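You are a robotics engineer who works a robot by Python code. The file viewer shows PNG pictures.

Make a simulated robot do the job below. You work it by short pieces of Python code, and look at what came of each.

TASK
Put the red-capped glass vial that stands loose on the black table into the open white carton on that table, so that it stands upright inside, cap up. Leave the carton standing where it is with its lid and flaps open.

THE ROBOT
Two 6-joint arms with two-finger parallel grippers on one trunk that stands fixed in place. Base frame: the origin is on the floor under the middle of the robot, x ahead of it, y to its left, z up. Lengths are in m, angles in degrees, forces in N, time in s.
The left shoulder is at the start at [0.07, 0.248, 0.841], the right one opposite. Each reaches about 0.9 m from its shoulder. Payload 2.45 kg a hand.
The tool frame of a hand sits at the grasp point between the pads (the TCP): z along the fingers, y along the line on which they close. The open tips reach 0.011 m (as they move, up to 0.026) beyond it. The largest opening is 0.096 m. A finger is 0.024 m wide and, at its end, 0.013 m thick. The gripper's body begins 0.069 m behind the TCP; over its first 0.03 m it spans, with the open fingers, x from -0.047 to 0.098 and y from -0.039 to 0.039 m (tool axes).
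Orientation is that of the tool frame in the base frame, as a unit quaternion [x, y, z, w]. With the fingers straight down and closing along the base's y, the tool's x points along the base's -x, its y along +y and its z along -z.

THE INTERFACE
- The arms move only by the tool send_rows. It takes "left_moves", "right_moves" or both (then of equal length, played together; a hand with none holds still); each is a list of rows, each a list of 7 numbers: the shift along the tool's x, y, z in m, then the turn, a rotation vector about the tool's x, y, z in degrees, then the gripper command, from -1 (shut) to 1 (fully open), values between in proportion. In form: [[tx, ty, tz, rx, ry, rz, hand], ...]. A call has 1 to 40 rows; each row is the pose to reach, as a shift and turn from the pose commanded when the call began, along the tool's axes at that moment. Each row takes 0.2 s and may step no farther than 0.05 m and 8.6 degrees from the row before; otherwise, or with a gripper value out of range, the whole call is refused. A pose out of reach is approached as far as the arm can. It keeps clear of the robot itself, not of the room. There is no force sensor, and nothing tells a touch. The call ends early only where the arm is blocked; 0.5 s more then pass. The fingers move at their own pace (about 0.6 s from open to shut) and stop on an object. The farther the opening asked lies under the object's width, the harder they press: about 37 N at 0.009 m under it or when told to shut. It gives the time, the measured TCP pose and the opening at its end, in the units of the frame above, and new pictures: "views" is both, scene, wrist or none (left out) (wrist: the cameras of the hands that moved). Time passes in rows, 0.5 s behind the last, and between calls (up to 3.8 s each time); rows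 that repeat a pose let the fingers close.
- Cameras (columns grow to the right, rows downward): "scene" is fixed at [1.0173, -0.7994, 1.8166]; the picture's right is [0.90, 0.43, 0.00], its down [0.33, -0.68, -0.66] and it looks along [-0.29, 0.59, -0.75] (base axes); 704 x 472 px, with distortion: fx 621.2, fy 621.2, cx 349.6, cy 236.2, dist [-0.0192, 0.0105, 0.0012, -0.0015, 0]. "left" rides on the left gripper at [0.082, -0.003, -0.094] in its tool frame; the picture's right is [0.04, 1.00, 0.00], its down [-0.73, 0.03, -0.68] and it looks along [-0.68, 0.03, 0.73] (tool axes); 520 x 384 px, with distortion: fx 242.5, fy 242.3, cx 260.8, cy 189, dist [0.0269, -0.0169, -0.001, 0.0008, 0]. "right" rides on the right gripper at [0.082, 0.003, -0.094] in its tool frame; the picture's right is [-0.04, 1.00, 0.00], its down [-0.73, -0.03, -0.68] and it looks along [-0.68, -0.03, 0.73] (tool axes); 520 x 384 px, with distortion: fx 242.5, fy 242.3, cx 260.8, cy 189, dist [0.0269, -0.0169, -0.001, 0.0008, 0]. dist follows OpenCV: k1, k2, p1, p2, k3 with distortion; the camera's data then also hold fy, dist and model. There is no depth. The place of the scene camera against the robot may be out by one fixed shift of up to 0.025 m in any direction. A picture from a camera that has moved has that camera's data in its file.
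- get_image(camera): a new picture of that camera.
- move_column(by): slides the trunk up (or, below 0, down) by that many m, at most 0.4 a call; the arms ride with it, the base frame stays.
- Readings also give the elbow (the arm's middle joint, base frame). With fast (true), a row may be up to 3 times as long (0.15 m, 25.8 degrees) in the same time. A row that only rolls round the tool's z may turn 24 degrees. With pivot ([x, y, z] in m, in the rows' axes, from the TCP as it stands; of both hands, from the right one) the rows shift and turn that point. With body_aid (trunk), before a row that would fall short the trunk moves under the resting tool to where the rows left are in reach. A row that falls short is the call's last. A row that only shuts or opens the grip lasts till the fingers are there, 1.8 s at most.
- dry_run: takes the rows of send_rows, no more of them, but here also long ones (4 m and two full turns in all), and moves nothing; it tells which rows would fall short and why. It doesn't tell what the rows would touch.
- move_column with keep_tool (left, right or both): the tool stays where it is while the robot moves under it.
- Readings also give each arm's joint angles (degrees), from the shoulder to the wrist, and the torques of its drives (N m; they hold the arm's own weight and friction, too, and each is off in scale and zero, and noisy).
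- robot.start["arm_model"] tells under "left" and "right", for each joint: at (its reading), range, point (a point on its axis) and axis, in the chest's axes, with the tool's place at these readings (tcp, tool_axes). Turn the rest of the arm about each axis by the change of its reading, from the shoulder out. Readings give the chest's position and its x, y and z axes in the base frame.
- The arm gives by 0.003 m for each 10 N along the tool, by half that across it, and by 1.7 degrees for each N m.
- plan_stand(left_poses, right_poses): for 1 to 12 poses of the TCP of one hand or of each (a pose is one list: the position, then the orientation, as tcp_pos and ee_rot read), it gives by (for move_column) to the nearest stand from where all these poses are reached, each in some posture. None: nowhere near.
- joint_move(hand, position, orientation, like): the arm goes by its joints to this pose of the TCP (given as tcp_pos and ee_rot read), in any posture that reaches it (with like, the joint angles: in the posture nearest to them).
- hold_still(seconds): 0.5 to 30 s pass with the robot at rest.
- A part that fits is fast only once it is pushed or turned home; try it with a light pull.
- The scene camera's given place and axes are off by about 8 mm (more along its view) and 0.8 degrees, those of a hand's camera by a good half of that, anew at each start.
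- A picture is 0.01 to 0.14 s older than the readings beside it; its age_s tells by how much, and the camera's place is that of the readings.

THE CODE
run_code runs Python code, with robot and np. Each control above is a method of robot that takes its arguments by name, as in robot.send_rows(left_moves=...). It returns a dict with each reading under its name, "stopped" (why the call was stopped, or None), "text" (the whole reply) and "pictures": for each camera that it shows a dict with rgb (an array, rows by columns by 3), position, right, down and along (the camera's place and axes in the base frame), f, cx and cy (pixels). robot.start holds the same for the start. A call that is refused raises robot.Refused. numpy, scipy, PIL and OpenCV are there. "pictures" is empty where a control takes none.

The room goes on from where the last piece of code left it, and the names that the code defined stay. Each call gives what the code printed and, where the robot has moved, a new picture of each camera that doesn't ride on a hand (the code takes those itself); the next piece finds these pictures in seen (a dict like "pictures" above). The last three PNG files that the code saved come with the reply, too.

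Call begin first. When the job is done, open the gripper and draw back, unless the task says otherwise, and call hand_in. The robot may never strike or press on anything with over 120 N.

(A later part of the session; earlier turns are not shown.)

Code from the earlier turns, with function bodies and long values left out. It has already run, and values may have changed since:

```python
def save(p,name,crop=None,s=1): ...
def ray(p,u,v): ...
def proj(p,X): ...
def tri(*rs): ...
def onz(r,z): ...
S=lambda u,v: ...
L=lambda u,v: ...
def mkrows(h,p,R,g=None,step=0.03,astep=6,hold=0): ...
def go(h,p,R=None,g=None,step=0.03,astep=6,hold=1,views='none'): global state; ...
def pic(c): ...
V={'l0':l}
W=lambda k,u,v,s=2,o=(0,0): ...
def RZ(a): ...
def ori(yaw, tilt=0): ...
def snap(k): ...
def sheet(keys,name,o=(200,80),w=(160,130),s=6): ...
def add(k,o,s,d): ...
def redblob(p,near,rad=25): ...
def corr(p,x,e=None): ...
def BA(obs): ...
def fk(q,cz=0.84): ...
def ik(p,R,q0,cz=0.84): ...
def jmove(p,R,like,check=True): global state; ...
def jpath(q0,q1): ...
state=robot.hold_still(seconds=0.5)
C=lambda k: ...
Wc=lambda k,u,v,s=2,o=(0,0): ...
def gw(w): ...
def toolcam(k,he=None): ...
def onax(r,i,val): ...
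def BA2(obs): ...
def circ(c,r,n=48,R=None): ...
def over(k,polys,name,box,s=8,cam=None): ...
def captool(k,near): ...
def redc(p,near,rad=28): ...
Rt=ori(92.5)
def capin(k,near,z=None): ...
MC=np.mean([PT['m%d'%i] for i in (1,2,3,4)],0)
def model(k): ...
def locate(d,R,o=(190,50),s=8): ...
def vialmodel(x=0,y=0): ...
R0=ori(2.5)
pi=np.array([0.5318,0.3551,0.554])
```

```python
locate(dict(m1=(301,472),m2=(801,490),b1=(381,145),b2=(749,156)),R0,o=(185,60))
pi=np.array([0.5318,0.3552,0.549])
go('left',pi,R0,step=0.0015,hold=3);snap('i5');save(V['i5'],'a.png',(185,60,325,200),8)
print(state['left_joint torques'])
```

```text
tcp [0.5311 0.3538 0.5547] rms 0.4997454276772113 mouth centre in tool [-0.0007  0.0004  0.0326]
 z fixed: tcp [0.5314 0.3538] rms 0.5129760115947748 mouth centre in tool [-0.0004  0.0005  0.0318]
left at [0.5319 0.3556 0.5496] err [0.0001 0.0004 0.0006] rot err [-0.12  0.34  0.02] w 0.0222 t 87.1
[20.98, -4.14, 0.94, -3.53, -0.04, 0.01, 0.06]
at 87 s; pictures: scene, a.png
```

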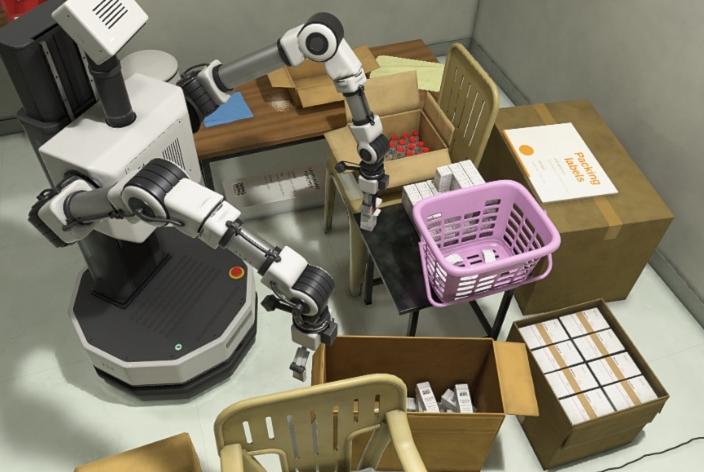

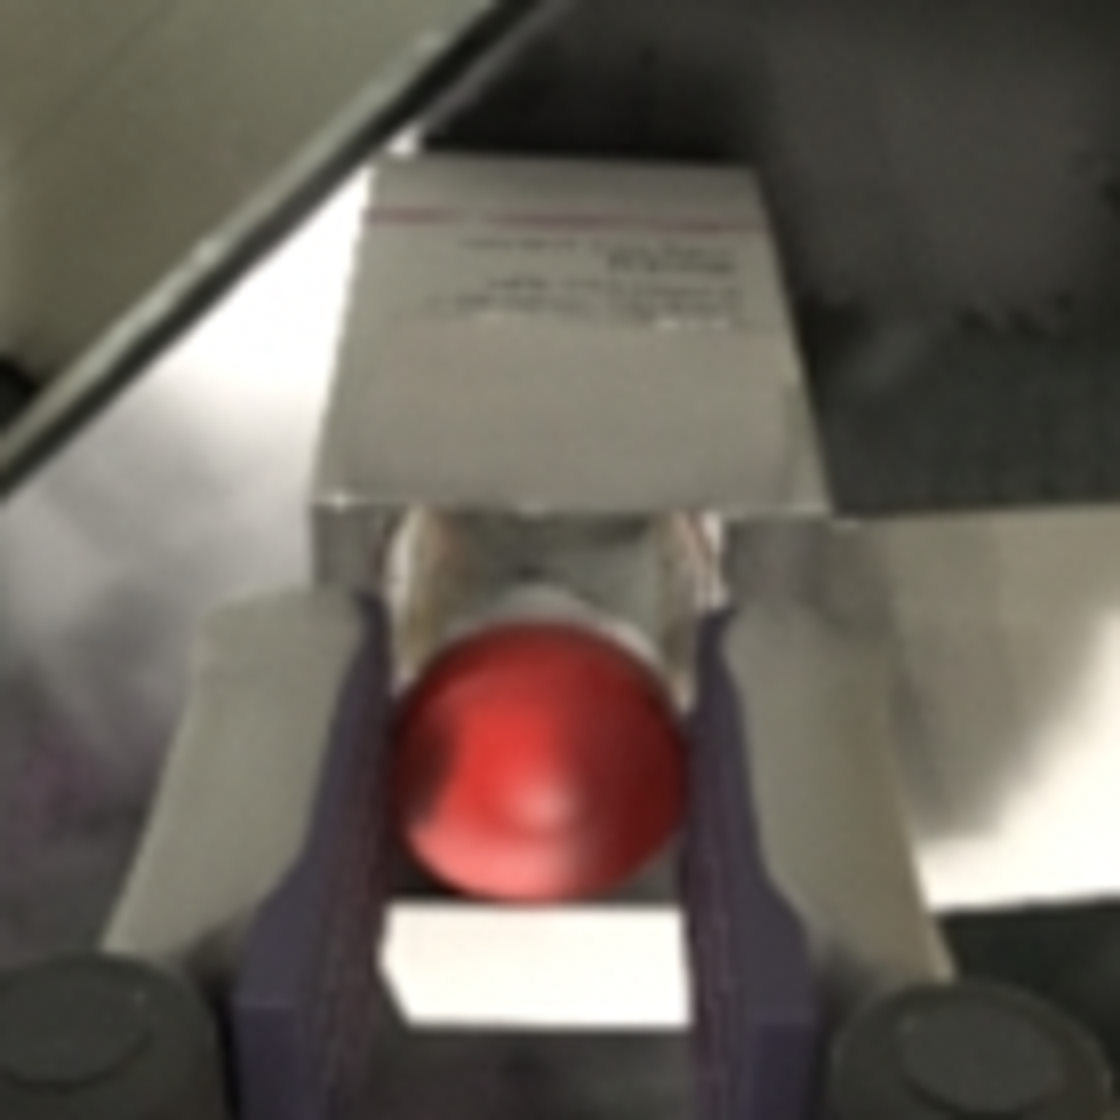

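```python
locate(dict(m1=(311,499),m2=(830,518),b1=(376,156),b2=(753,168)),R0,o=(185,60))
pi=np.array([0.5318,0.3552,0.5515])
go('left',pi,R0,step=0.001,hold=4);snap('i6');save(V['i6'],'a.png',(185,60,325,200),8)
```

```text
tcp [0.5321 0.3529 0.5489] rms 0.7797681410398444 mouth centre in tool [0.0002 0.0014 0.0268]
 z fixed: tcp [0.5321 0.3529] rms 0.7798914486966944 mouth centre in tool [0.0002 0.0014 0.0268]
left at [0.5335 0.3562 0.5512] err [ 0.0017  0.001  -0.0003] rot err [-0.12  0.34  0.02] w 0.0222 t 88.6
at 89 s; pictures: scene, a.png
```

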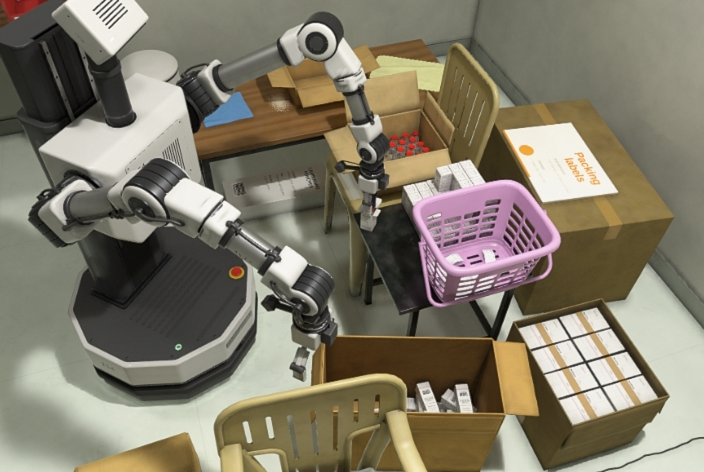

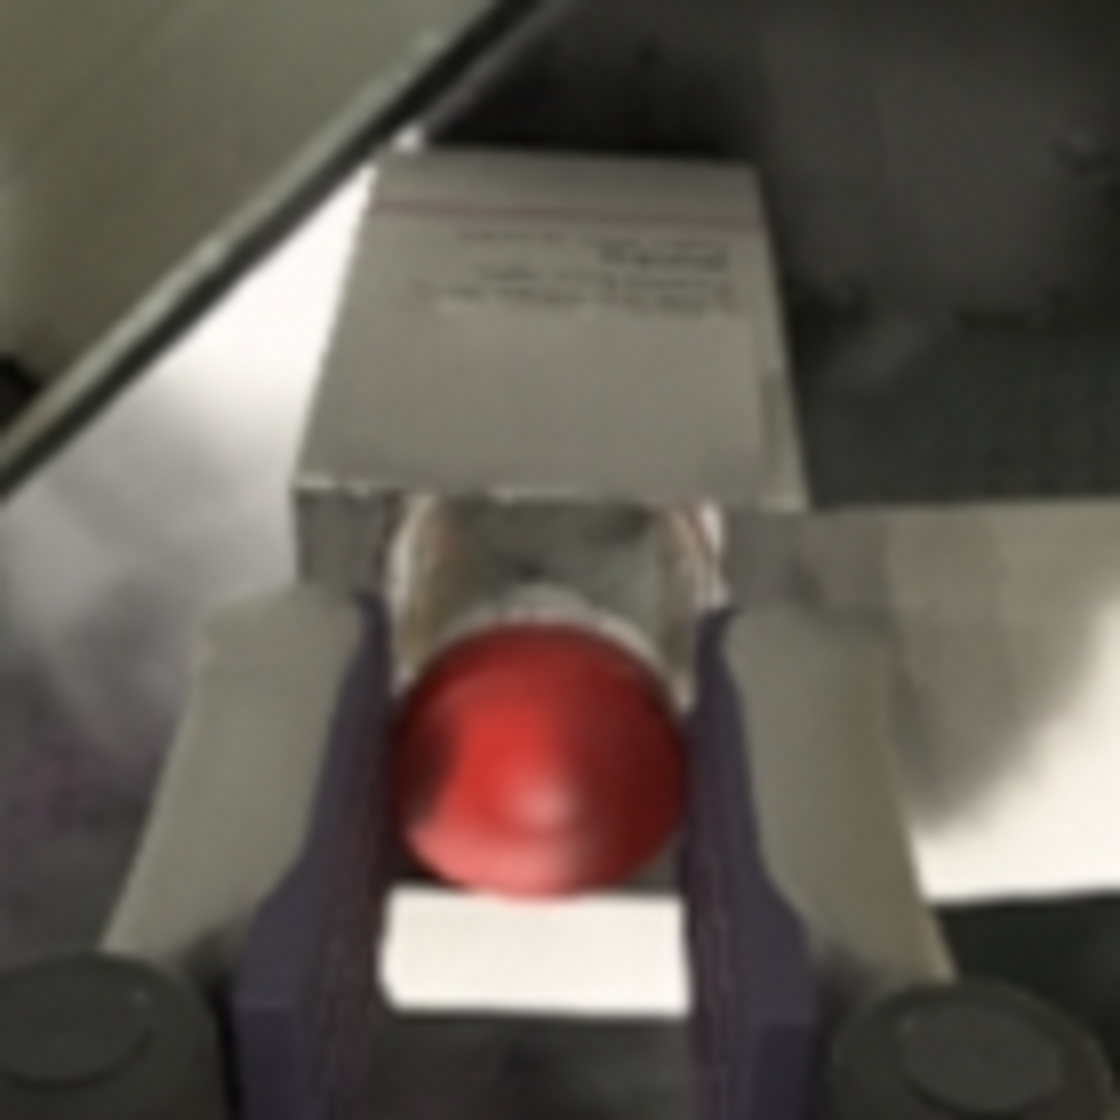

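```python
go('left',pi,R0,g=gw(0.0185),hold=1)
go('left',pi,R0,g=gw(0.022),hold=2)
go('left',pi,R0,g=gw(0.0258),hold=4);snap('i7');save(V['i7'],'a.png',(185,60,325,200),8)
```

```text
left at [0.5334 0.3559 0.5511] err [ 0.0016  0.0007 -0.0004] rot err [ 0.   -0.23  0.14] w 0.0222 t 89.2
left at [0.5333 0.356  0.551 ] err [ 0.0015  0.0008 -0.0005] rot err [ 0.   -0.11  0.02] w 0.022 t 90.0
left at [0.5333 0.3558 0.551 ] err [ 0.0015  0.0006 -0.0005] rot err [0.   0.   0.02] w 0.026 t 91.2
at 91 s; pictures: scene, a.png
```

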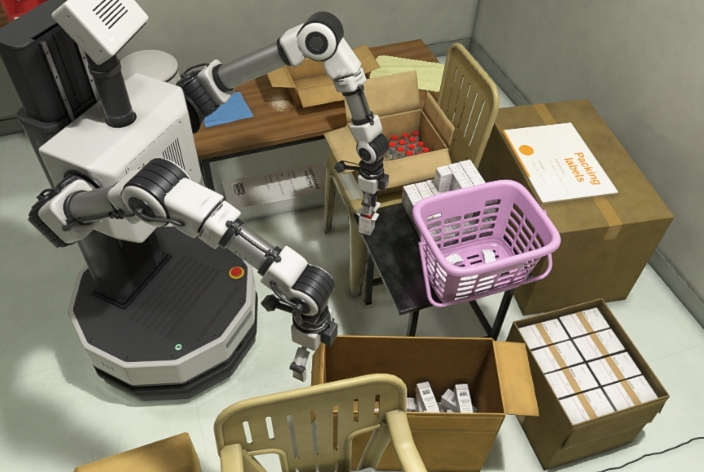

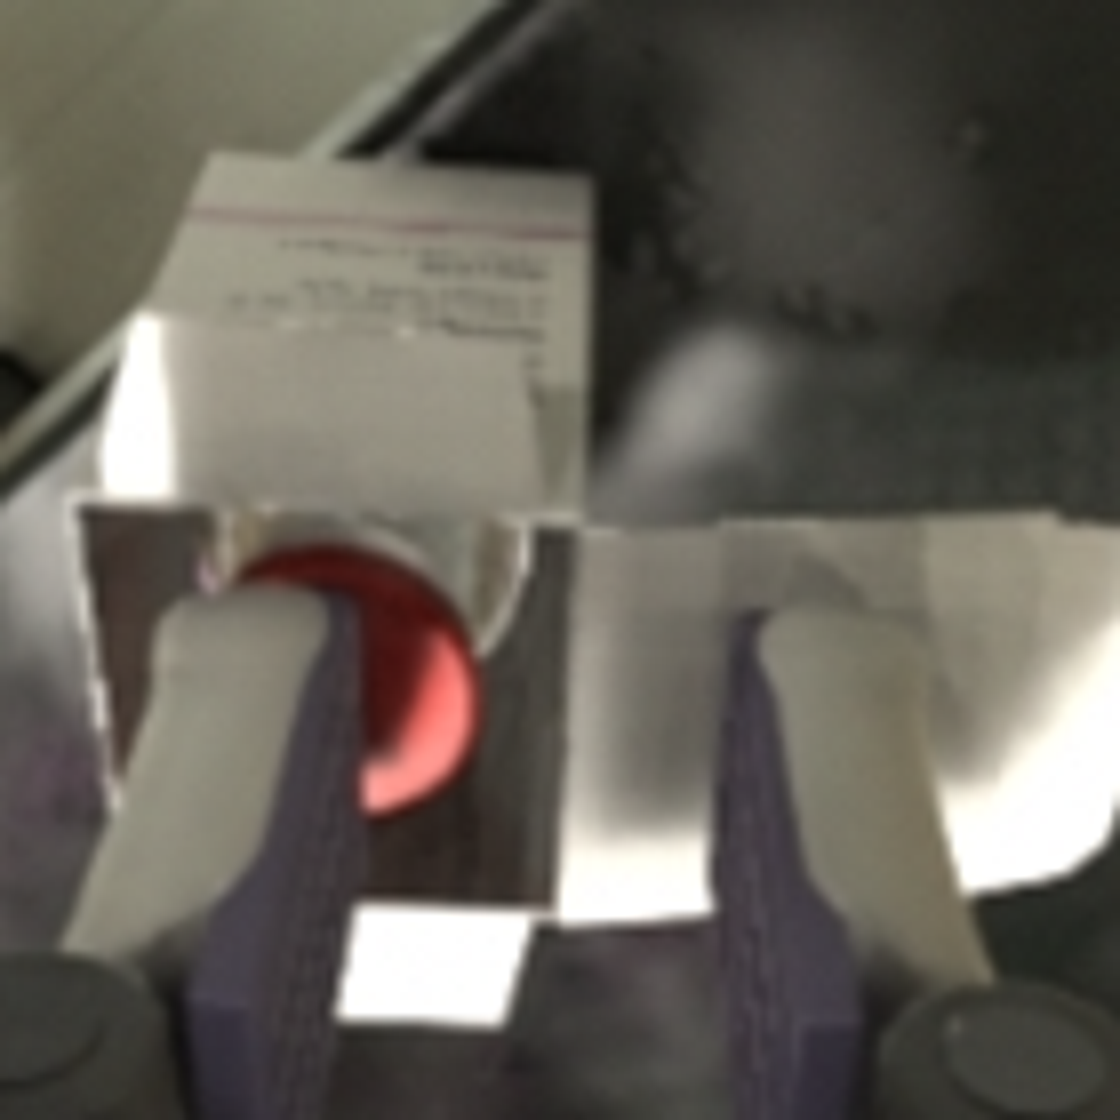

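```python
snap('i8');print('diff',np.abs(V['i8']['rgb'][60:200,185:325].astype(int)-V['i7']['rgb'][60:200,185:325]).mean())
go('left',[0.5318,0.3552,0.59],R0,step=0.006,hold=1)
go('left',[0.525,0.342,0.59],R0,g=1.0,hold=4);snap('f0');save(V['f0'],'a.png',(185,40,345,190),7)
state=robot.hold_still(seconds=3);snap('f1');save(V['f1'],'b.png',(185,40,345,190),7)
save(pic('scene'),'c.png',(340,180,420,260),10)
```

```text
diff 6.673707482993198
left at [0.5313 0.3557 0.59  ] err [-0.0005  0.0005  0.    ] rot err [0.   0.   0.02] w 0.026 t 93.0
left at [0.5259 0.343  0.5908] err [0.0009 0.001  0.0008] rot err [0.   0.   0.14] w 0.0959 t 94.1
at 97 s; pictures: scene, a.png, b.png, c.png
```

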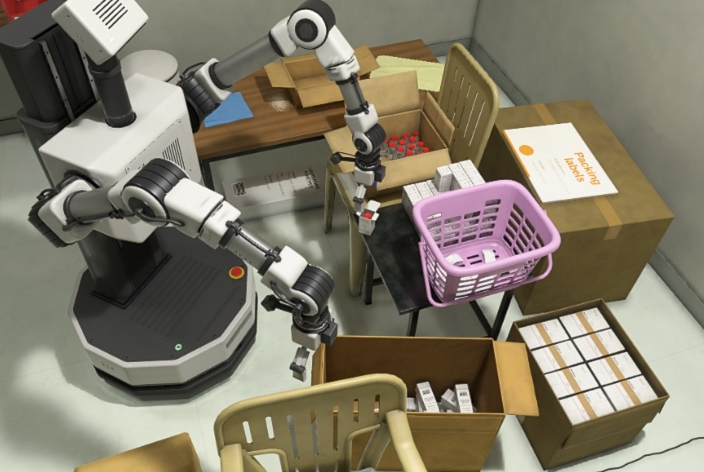

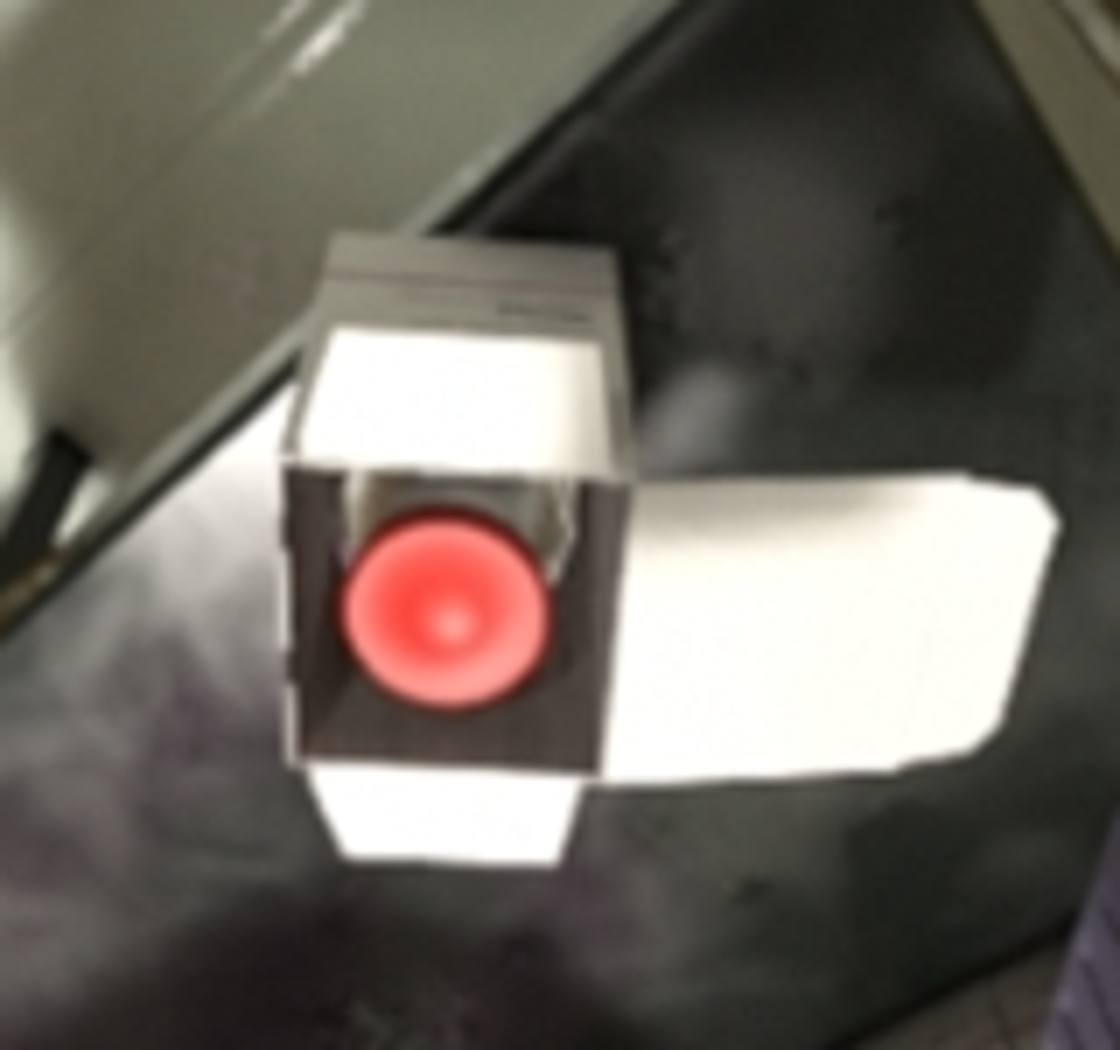

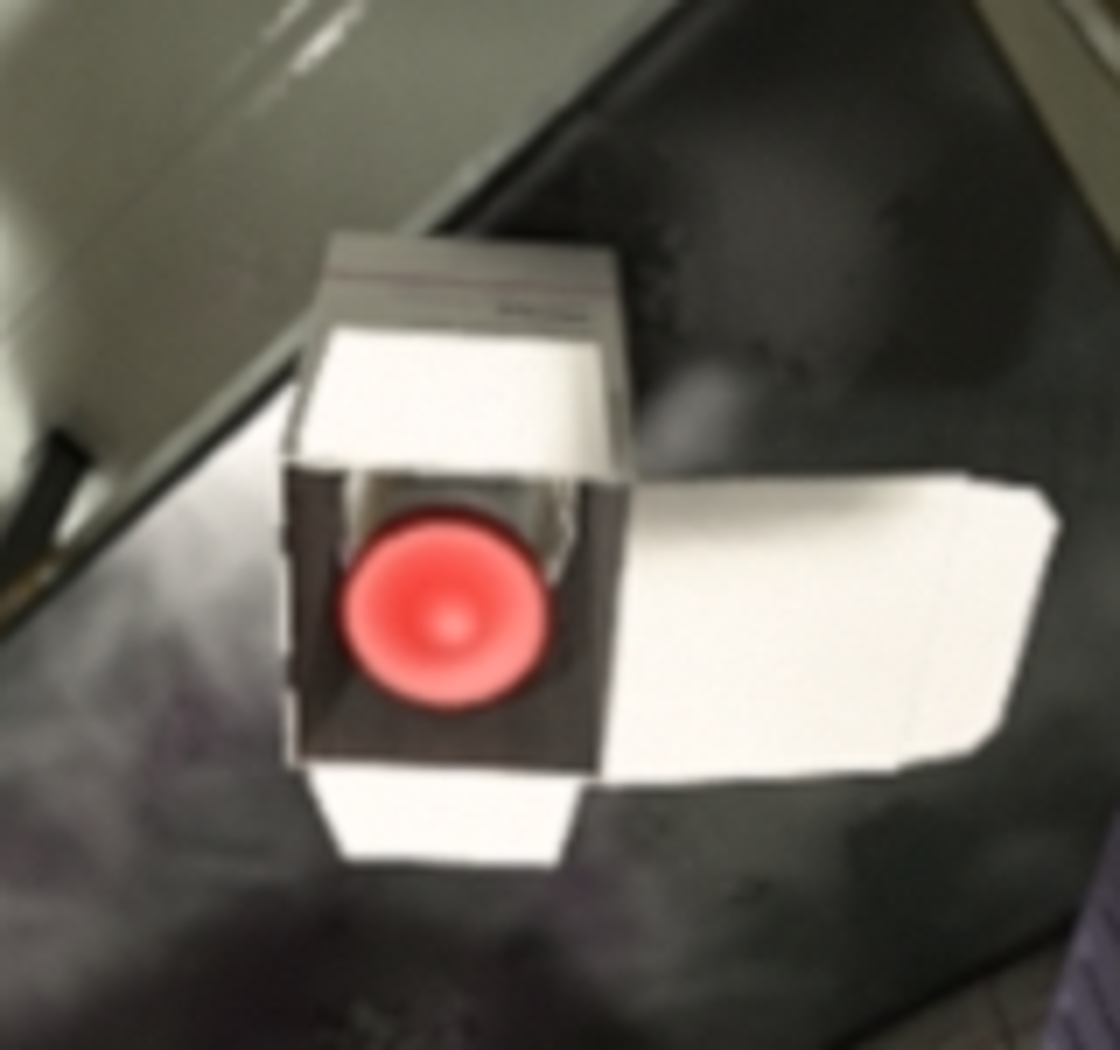

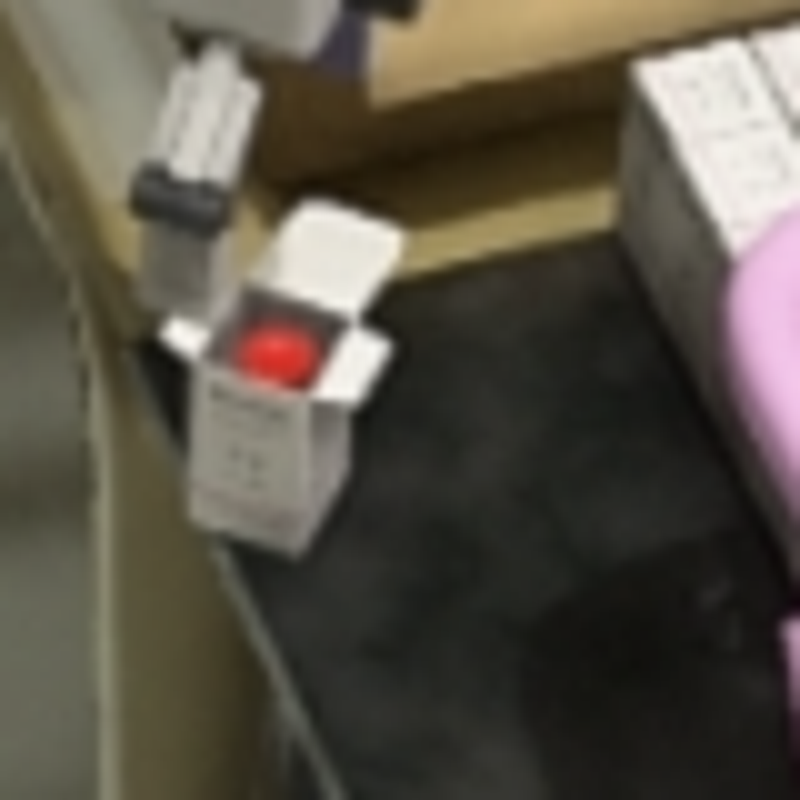

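```python
go('left',[0.532,0.33,0.59],Rt,astep=7,hold=4);snap('f2');save(V['f2'],'a.png',(185,40,345,190),7)
m=[onz(Wc('f1',u,v,7,(185,40)),0.5222) for u,v in [(285,460),(634,480),(604,777),(293,766)]]
print(np.array(m),np.mean(m,0),np.mean(m,0)-MC)
ca=redc(V['f1'],(248,127))[0];cb=redc(V['f2'],proj(C('f2'),np.mean(m,0)-[0,0,.01])[0])[0]
print('cap',tri(ray(C('f1'),*ca),ray(C('f2'),*cb)))
```

```text
left at [0.532  0.3301 0.5893] err [ 0.      0.0001 -0.0007] rot err [-0.01  0.32  0.18] w 0.0959 t 100.6
[[0.5165 0.322  0.5222]
 [0.5155 0.3565 0.5222]
 [0.5505 0.3577 0.5222]
 [0.5521 0.3225 0.5222]] [0.5336 0.3397 0.5222] [ 0.0018 -0.0146  0.    ]
cap (array([0.5352, 0.3386, 0.5152]), [5.784569069666622e-05, 5.784569069665365e-05])
at 101 s; pictures: scene, a.png
```

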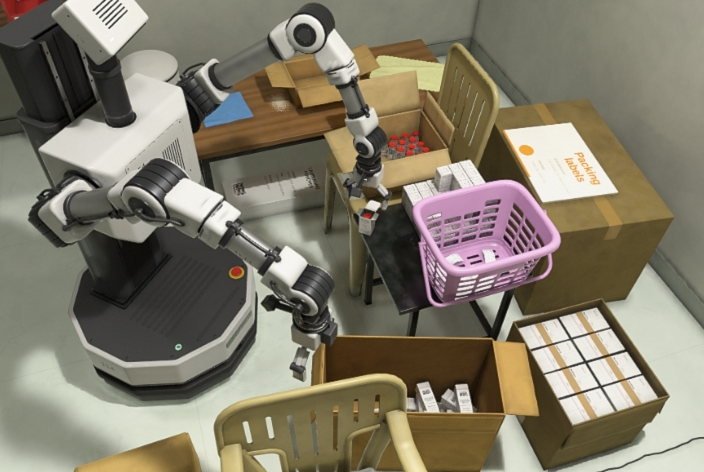

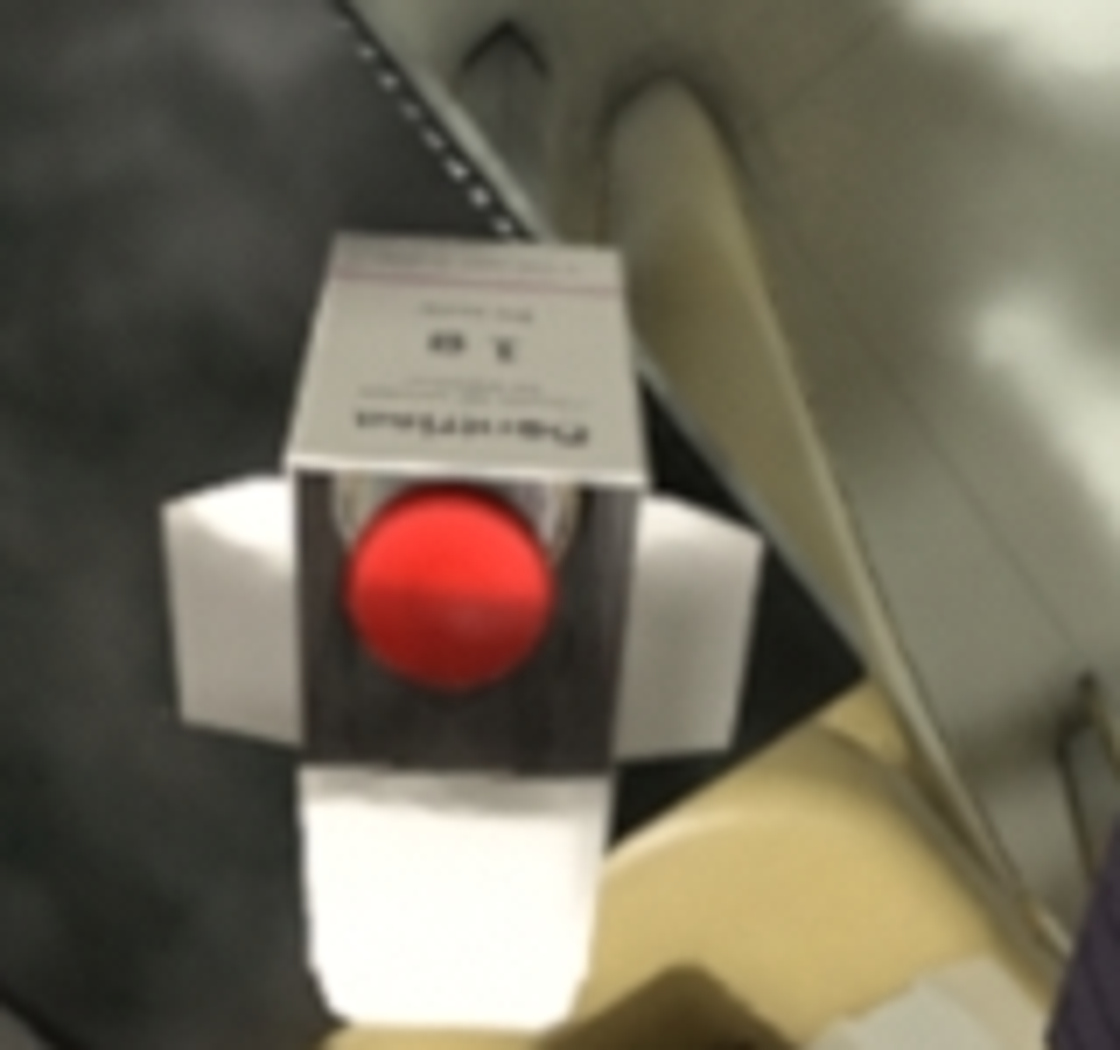

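```python
Rp=ori(92.3,12)
a=np.array([0.5345,0.292,0.57]);b=np.array([0.5345,0.292,0.490])
print(ik(b,Rp,state['left_joint angles']))
d=robot.dry_run(left_moves=mkrows('left',a,Rp)+mkrows('left',b,Rp,step=1,astep=90)+mkrows('left',b+[0,0.03,0],Rp,step=1,astep=90))['text'];print(d)
if 'every row' in d:
    go('left',a,Rp,g=gw(0.008),step=0.012,astep=3,hold=3)
    go('left',b+[0,0,0.008],Rp,step=0.008,hold=3);snap('p0');save(V['p0'],'a.png',s=2)
    save(pic('scene'),'b.png',(330,180,420,270),10)
```

```text
(array([116.8732,   0.2607,   0.    , 100.7289, -36.8484, -20.3707,
       127.2003]), np.float64(6.542202375169032e-08))
every row is in reach
left at [0.5342 0.2918 0.5699] err [-0.0003 -0.0002 -0.0001] rot err [ 0.1   0.01 -0.02] w 0.008 t 102.3
left at [0.535  0.2917 0.4995] err [ 0.0005 -0.0003  0.0015] rot err [ 0.1   0.01 -0.02] w 0.008 t 104.8
at 105 s; pictures: scene, a.png, b.png
```

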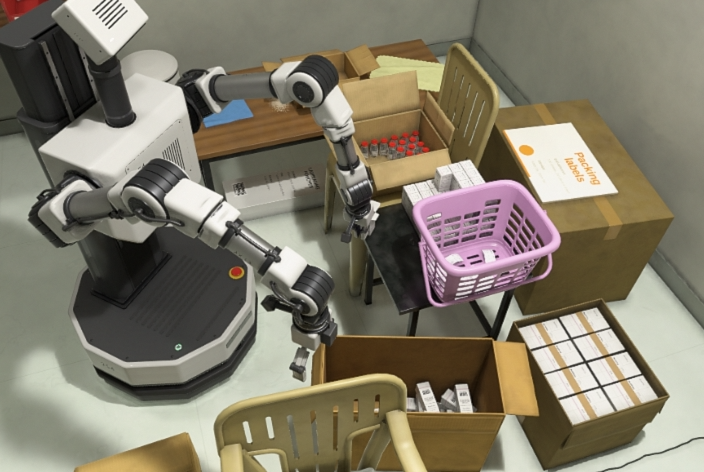

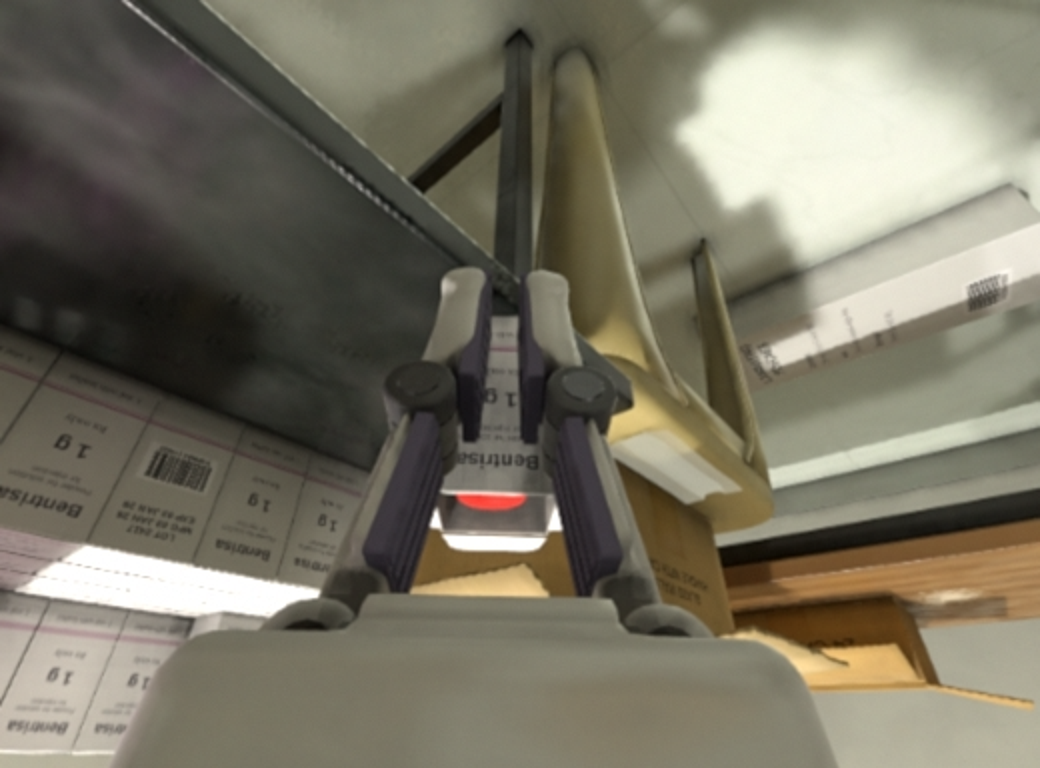

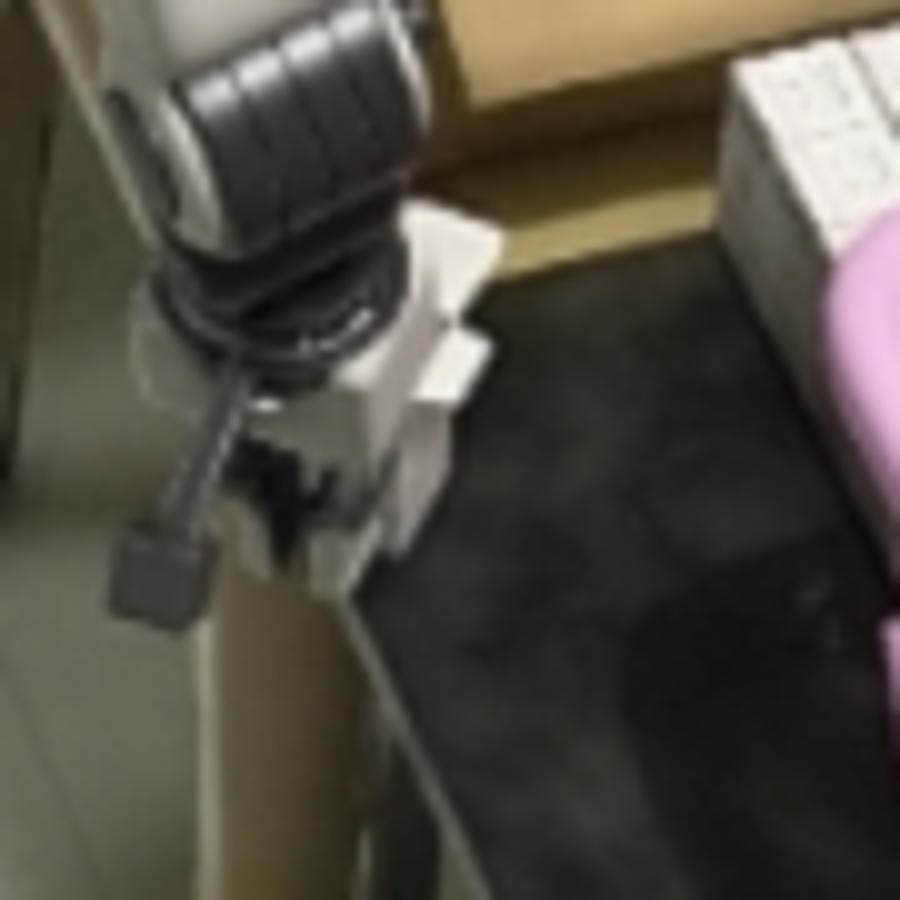

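```python
go('left',[0.5343,0.296,0.490],Rp,step=0.002,hold=1)
go('left',[0.534,0.3105,0.490],Rp,step=0.001,hold=3);snap('p1');save(V['p1'],'a.png',(170,110,340,310),5)
save(pic('scene'),'b.png',(330,180,420,270),10)
```

```text
left at [0.5349 0.2963 0.4904] err [0.0006 0.0003 0.0004] rot err [ 0.1   0.01 -0.02] w 0.008 t 106.2
left at [0.5336 0.3104 0.4906] err [-0.0004 -0.0001  0.0006] rot err [ 0.1   0.01 -0.02] w 0.008 t 109.8
at 110 s; pictures: scene, a.png, b.png
```

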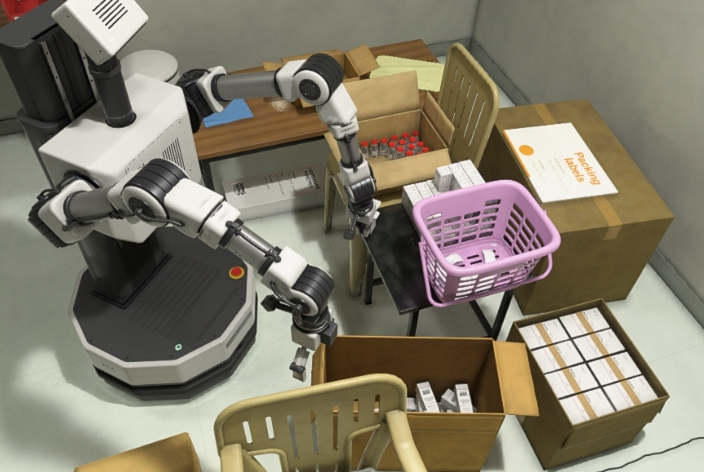

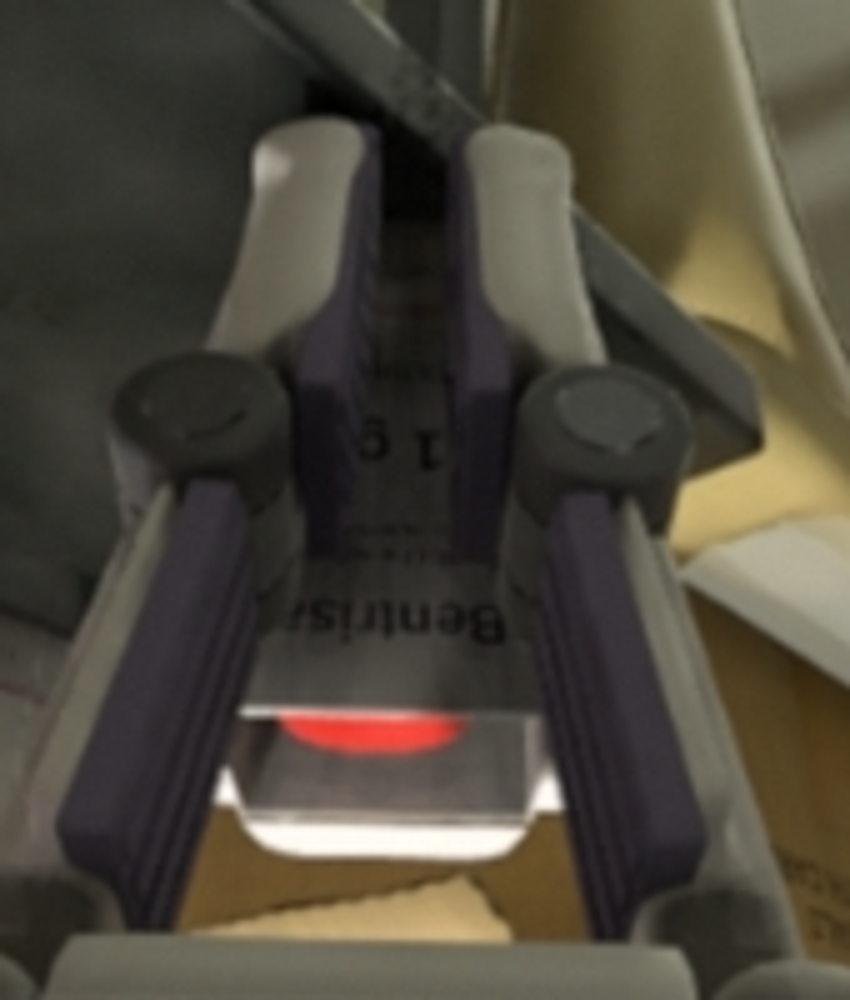

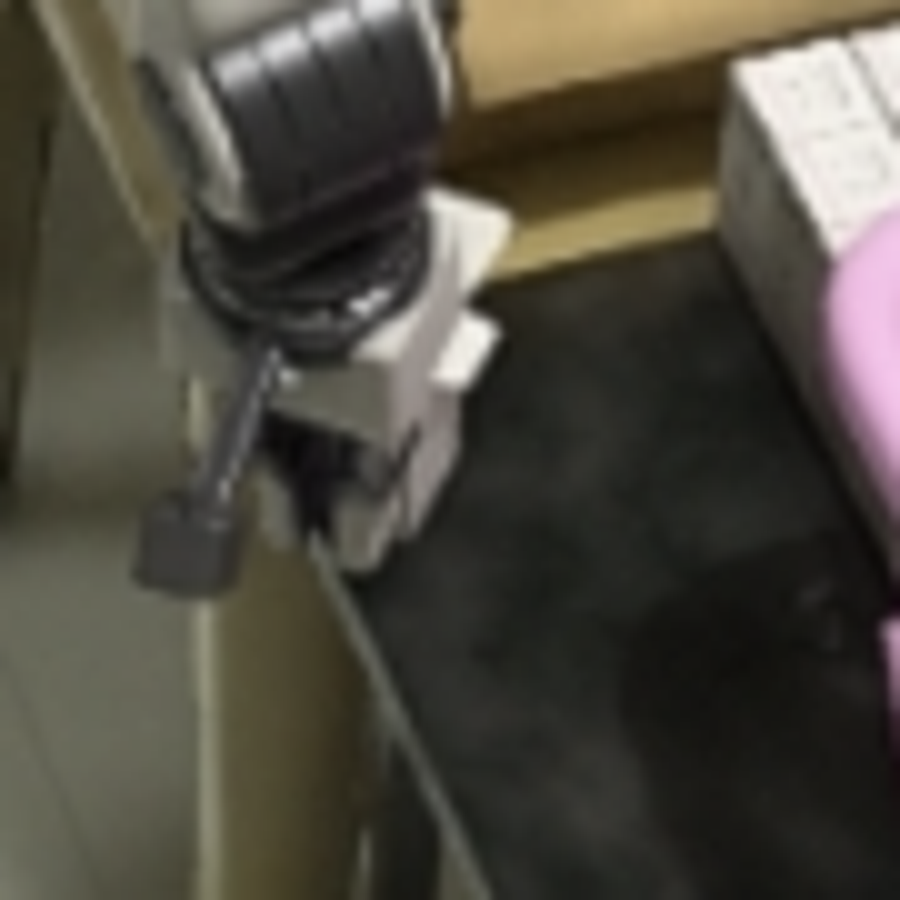

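```python
go('left',[0.533,0.3195,0.490],Rp,step=0.001,hold=2)
go('left',[0.533,0.300,0.494],Rp,step=0.004,hold=0)
go('left',[0.533,0.298,0.585],Rp,step=0.012,hold=0)
go('left',[0.532,0.335,0.595],Rt,g=1.0,step=0.012,astep=4,hold=4);snap('f3')
over('f3',model('f3'),'a.png',(185,40,345,190),7)
save(pic('scene'),'b.png',(340,180,420,260),10)
```

```text
left at [0.5328 0.3199 0.4903] err [-0.0002  0.0004  0.0003] rot err [ 0.1   0.01 -0.02] w 0.008 t 112.3
left at [0.5334 0.3007 0.4943] err [0.0004 0.0007 0.0003] rot err [ 0.18  0.09 -0.01] w 0.008 t 113.7
left at [0.5332 0.2977 0.5851] err [ 0.0002 -0.0003  0.0001] rot err [ 0.1  -0.01  0.14] w 0.008 t 115.8
left at [0.5309 0.3363 0.5946] err [-0.0011  0.0013 -0.0004] rot err [ 0.   -0.16 -0.23] w 0.0959 t 117.6
at 118 s; pictures: scene, a.png, b.png
```

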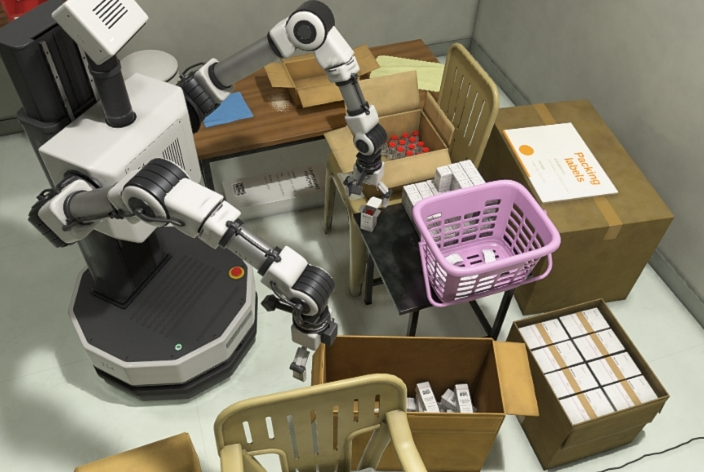

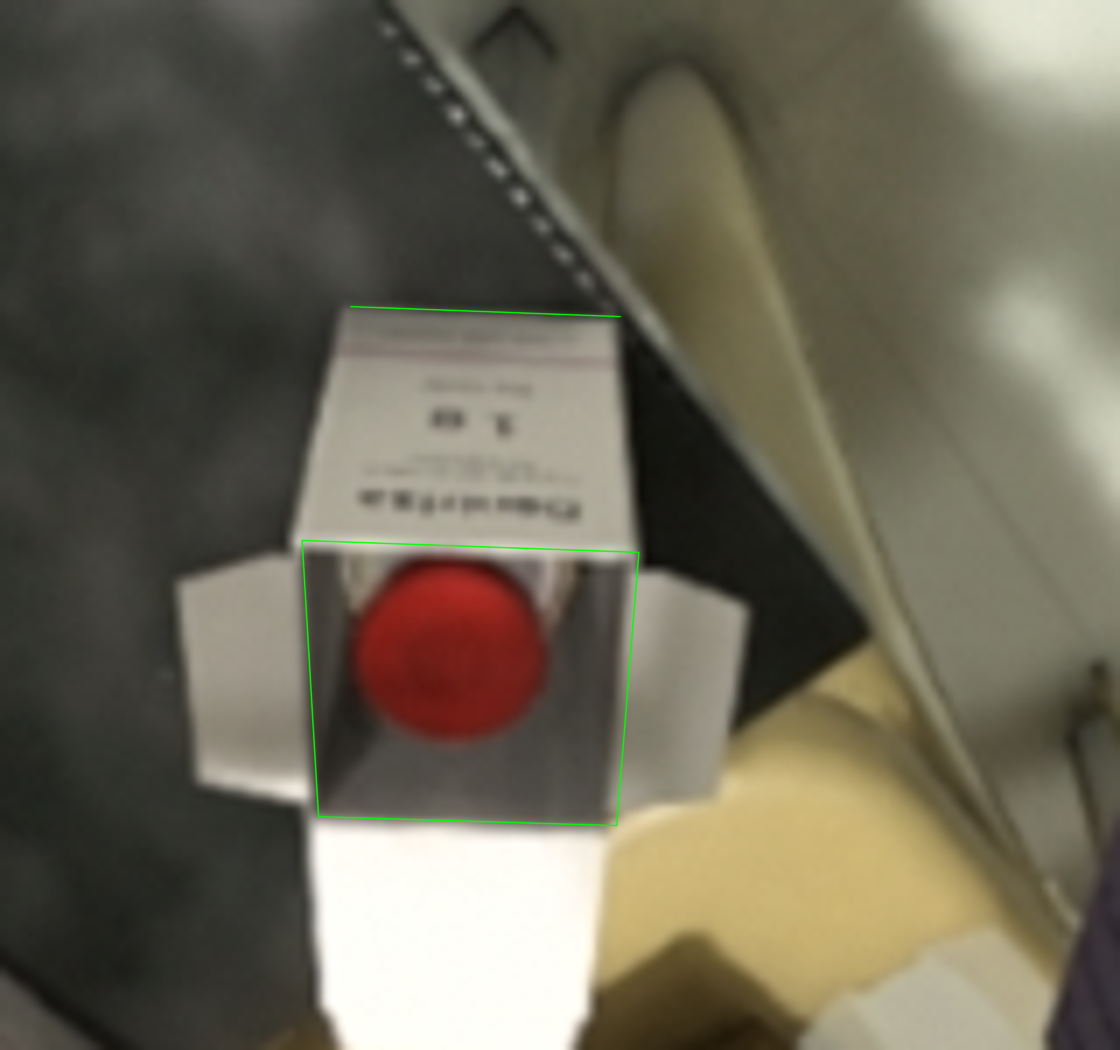

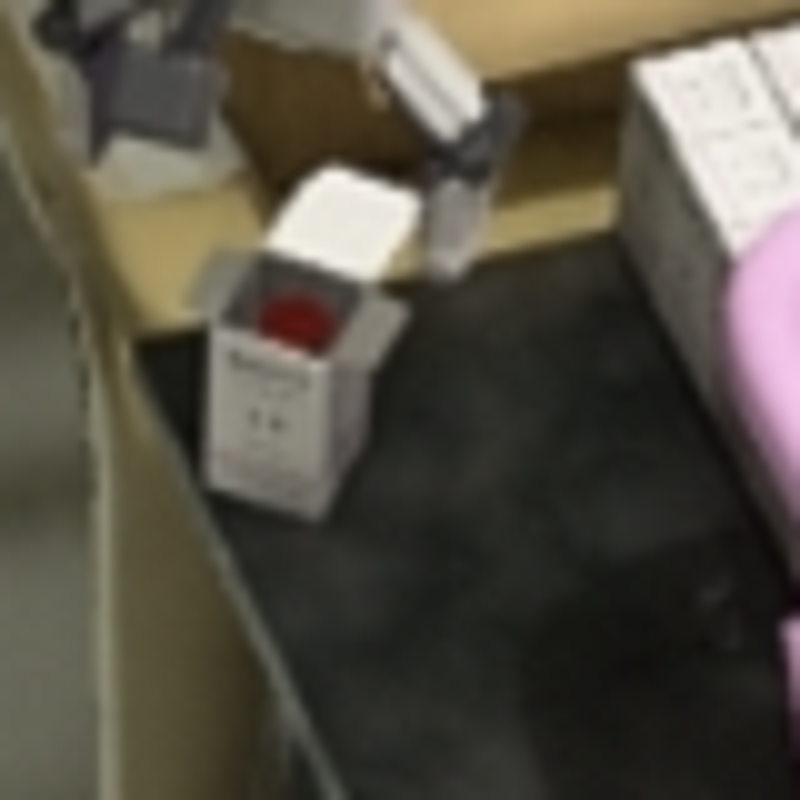

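```python
go('left',[0.50,0.35,0.68],ori(50),step=0.02,hold=0)
go('left',[0.4105,0.398,0.726],ori(0),step=0.02,hold=2)
state=robot.hold_still(seconds=2);snap('end');save(V['end'],'a.png',(150,70,330,240),5)
Pe=pic('scene');save(Pe,'b.png',(320,150,500,330),5)
```

```text
left at [0.4999 0.351  0.6802] err [-0.0001  0.001   0.0002] rot err [ 0.05 -0.1   0.21] w 0.0959 t 119.9
left at [0.4107 0.3993 0.7263] err [0.0002 0.0013 0.0003] rot err [-0.23  0.11 -0.34] w 0.0959 t 122.3
at 124 s; pictures: scene, a.png, b.png
```

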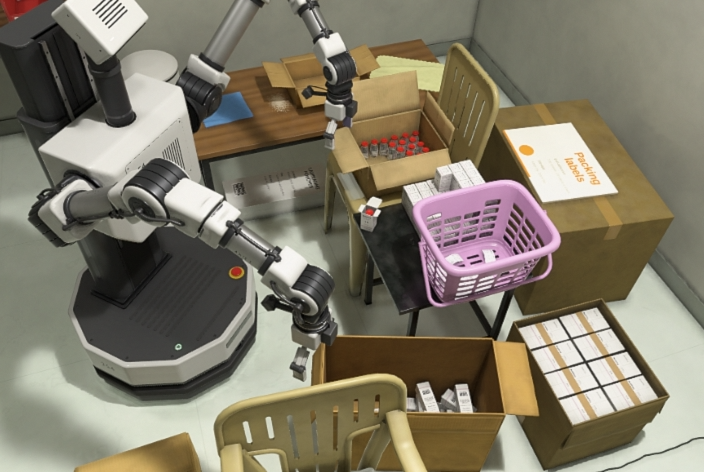

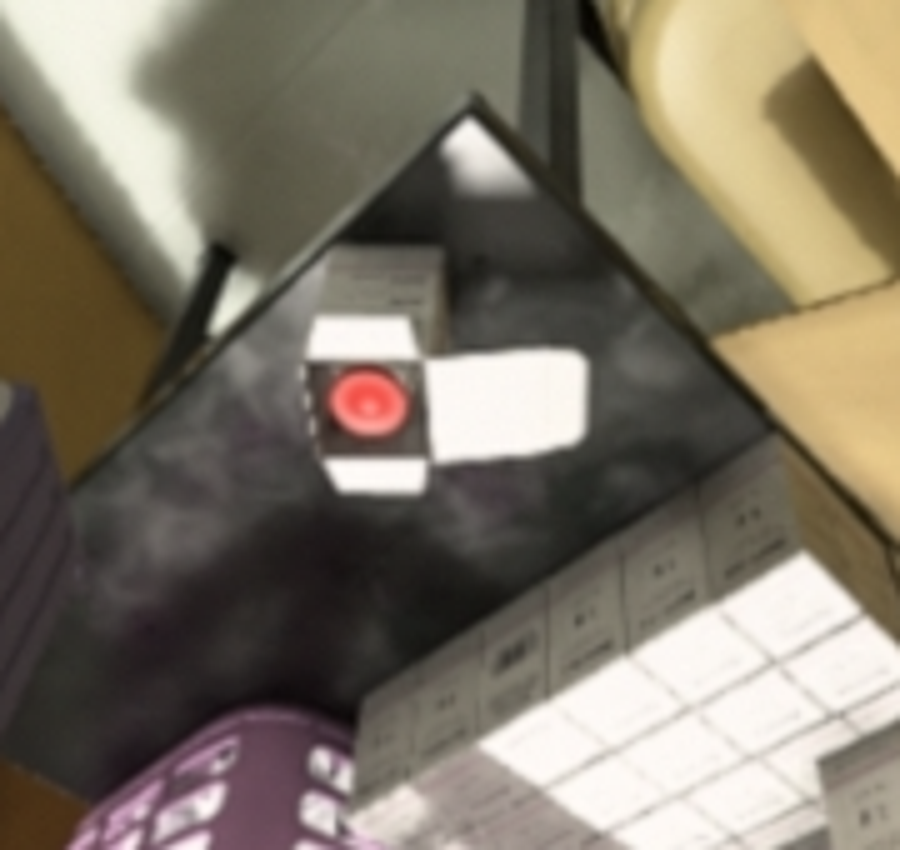

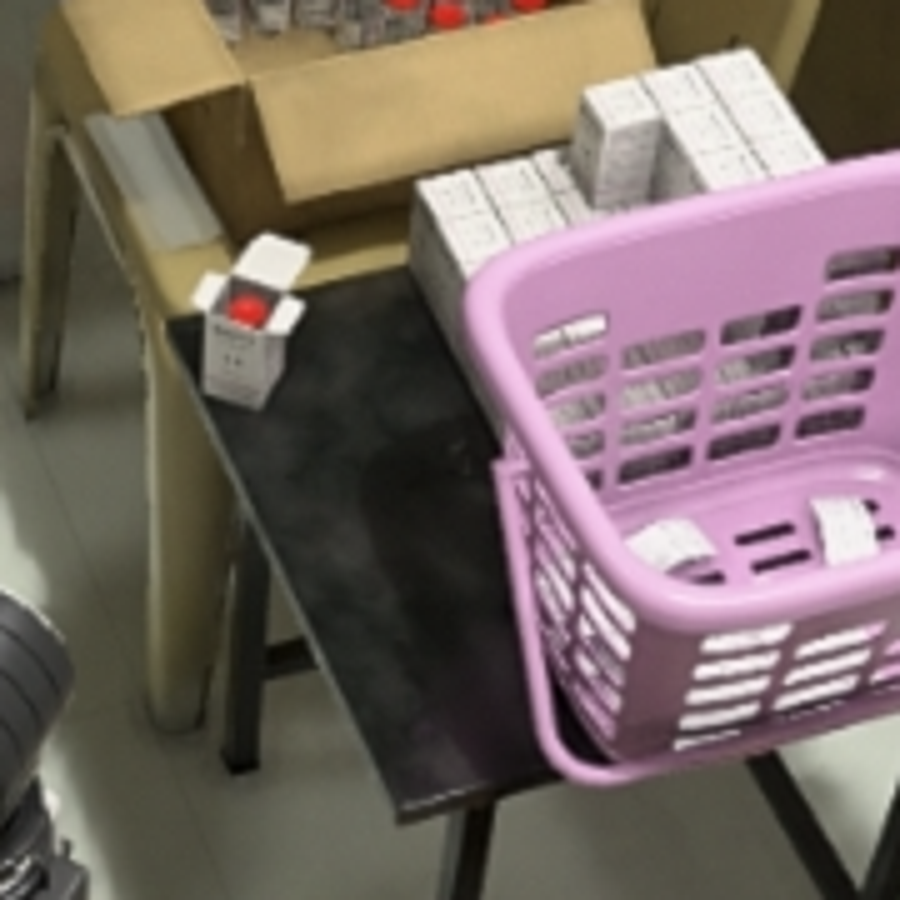

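Request:
hand_in()

```text
Handed in.
```

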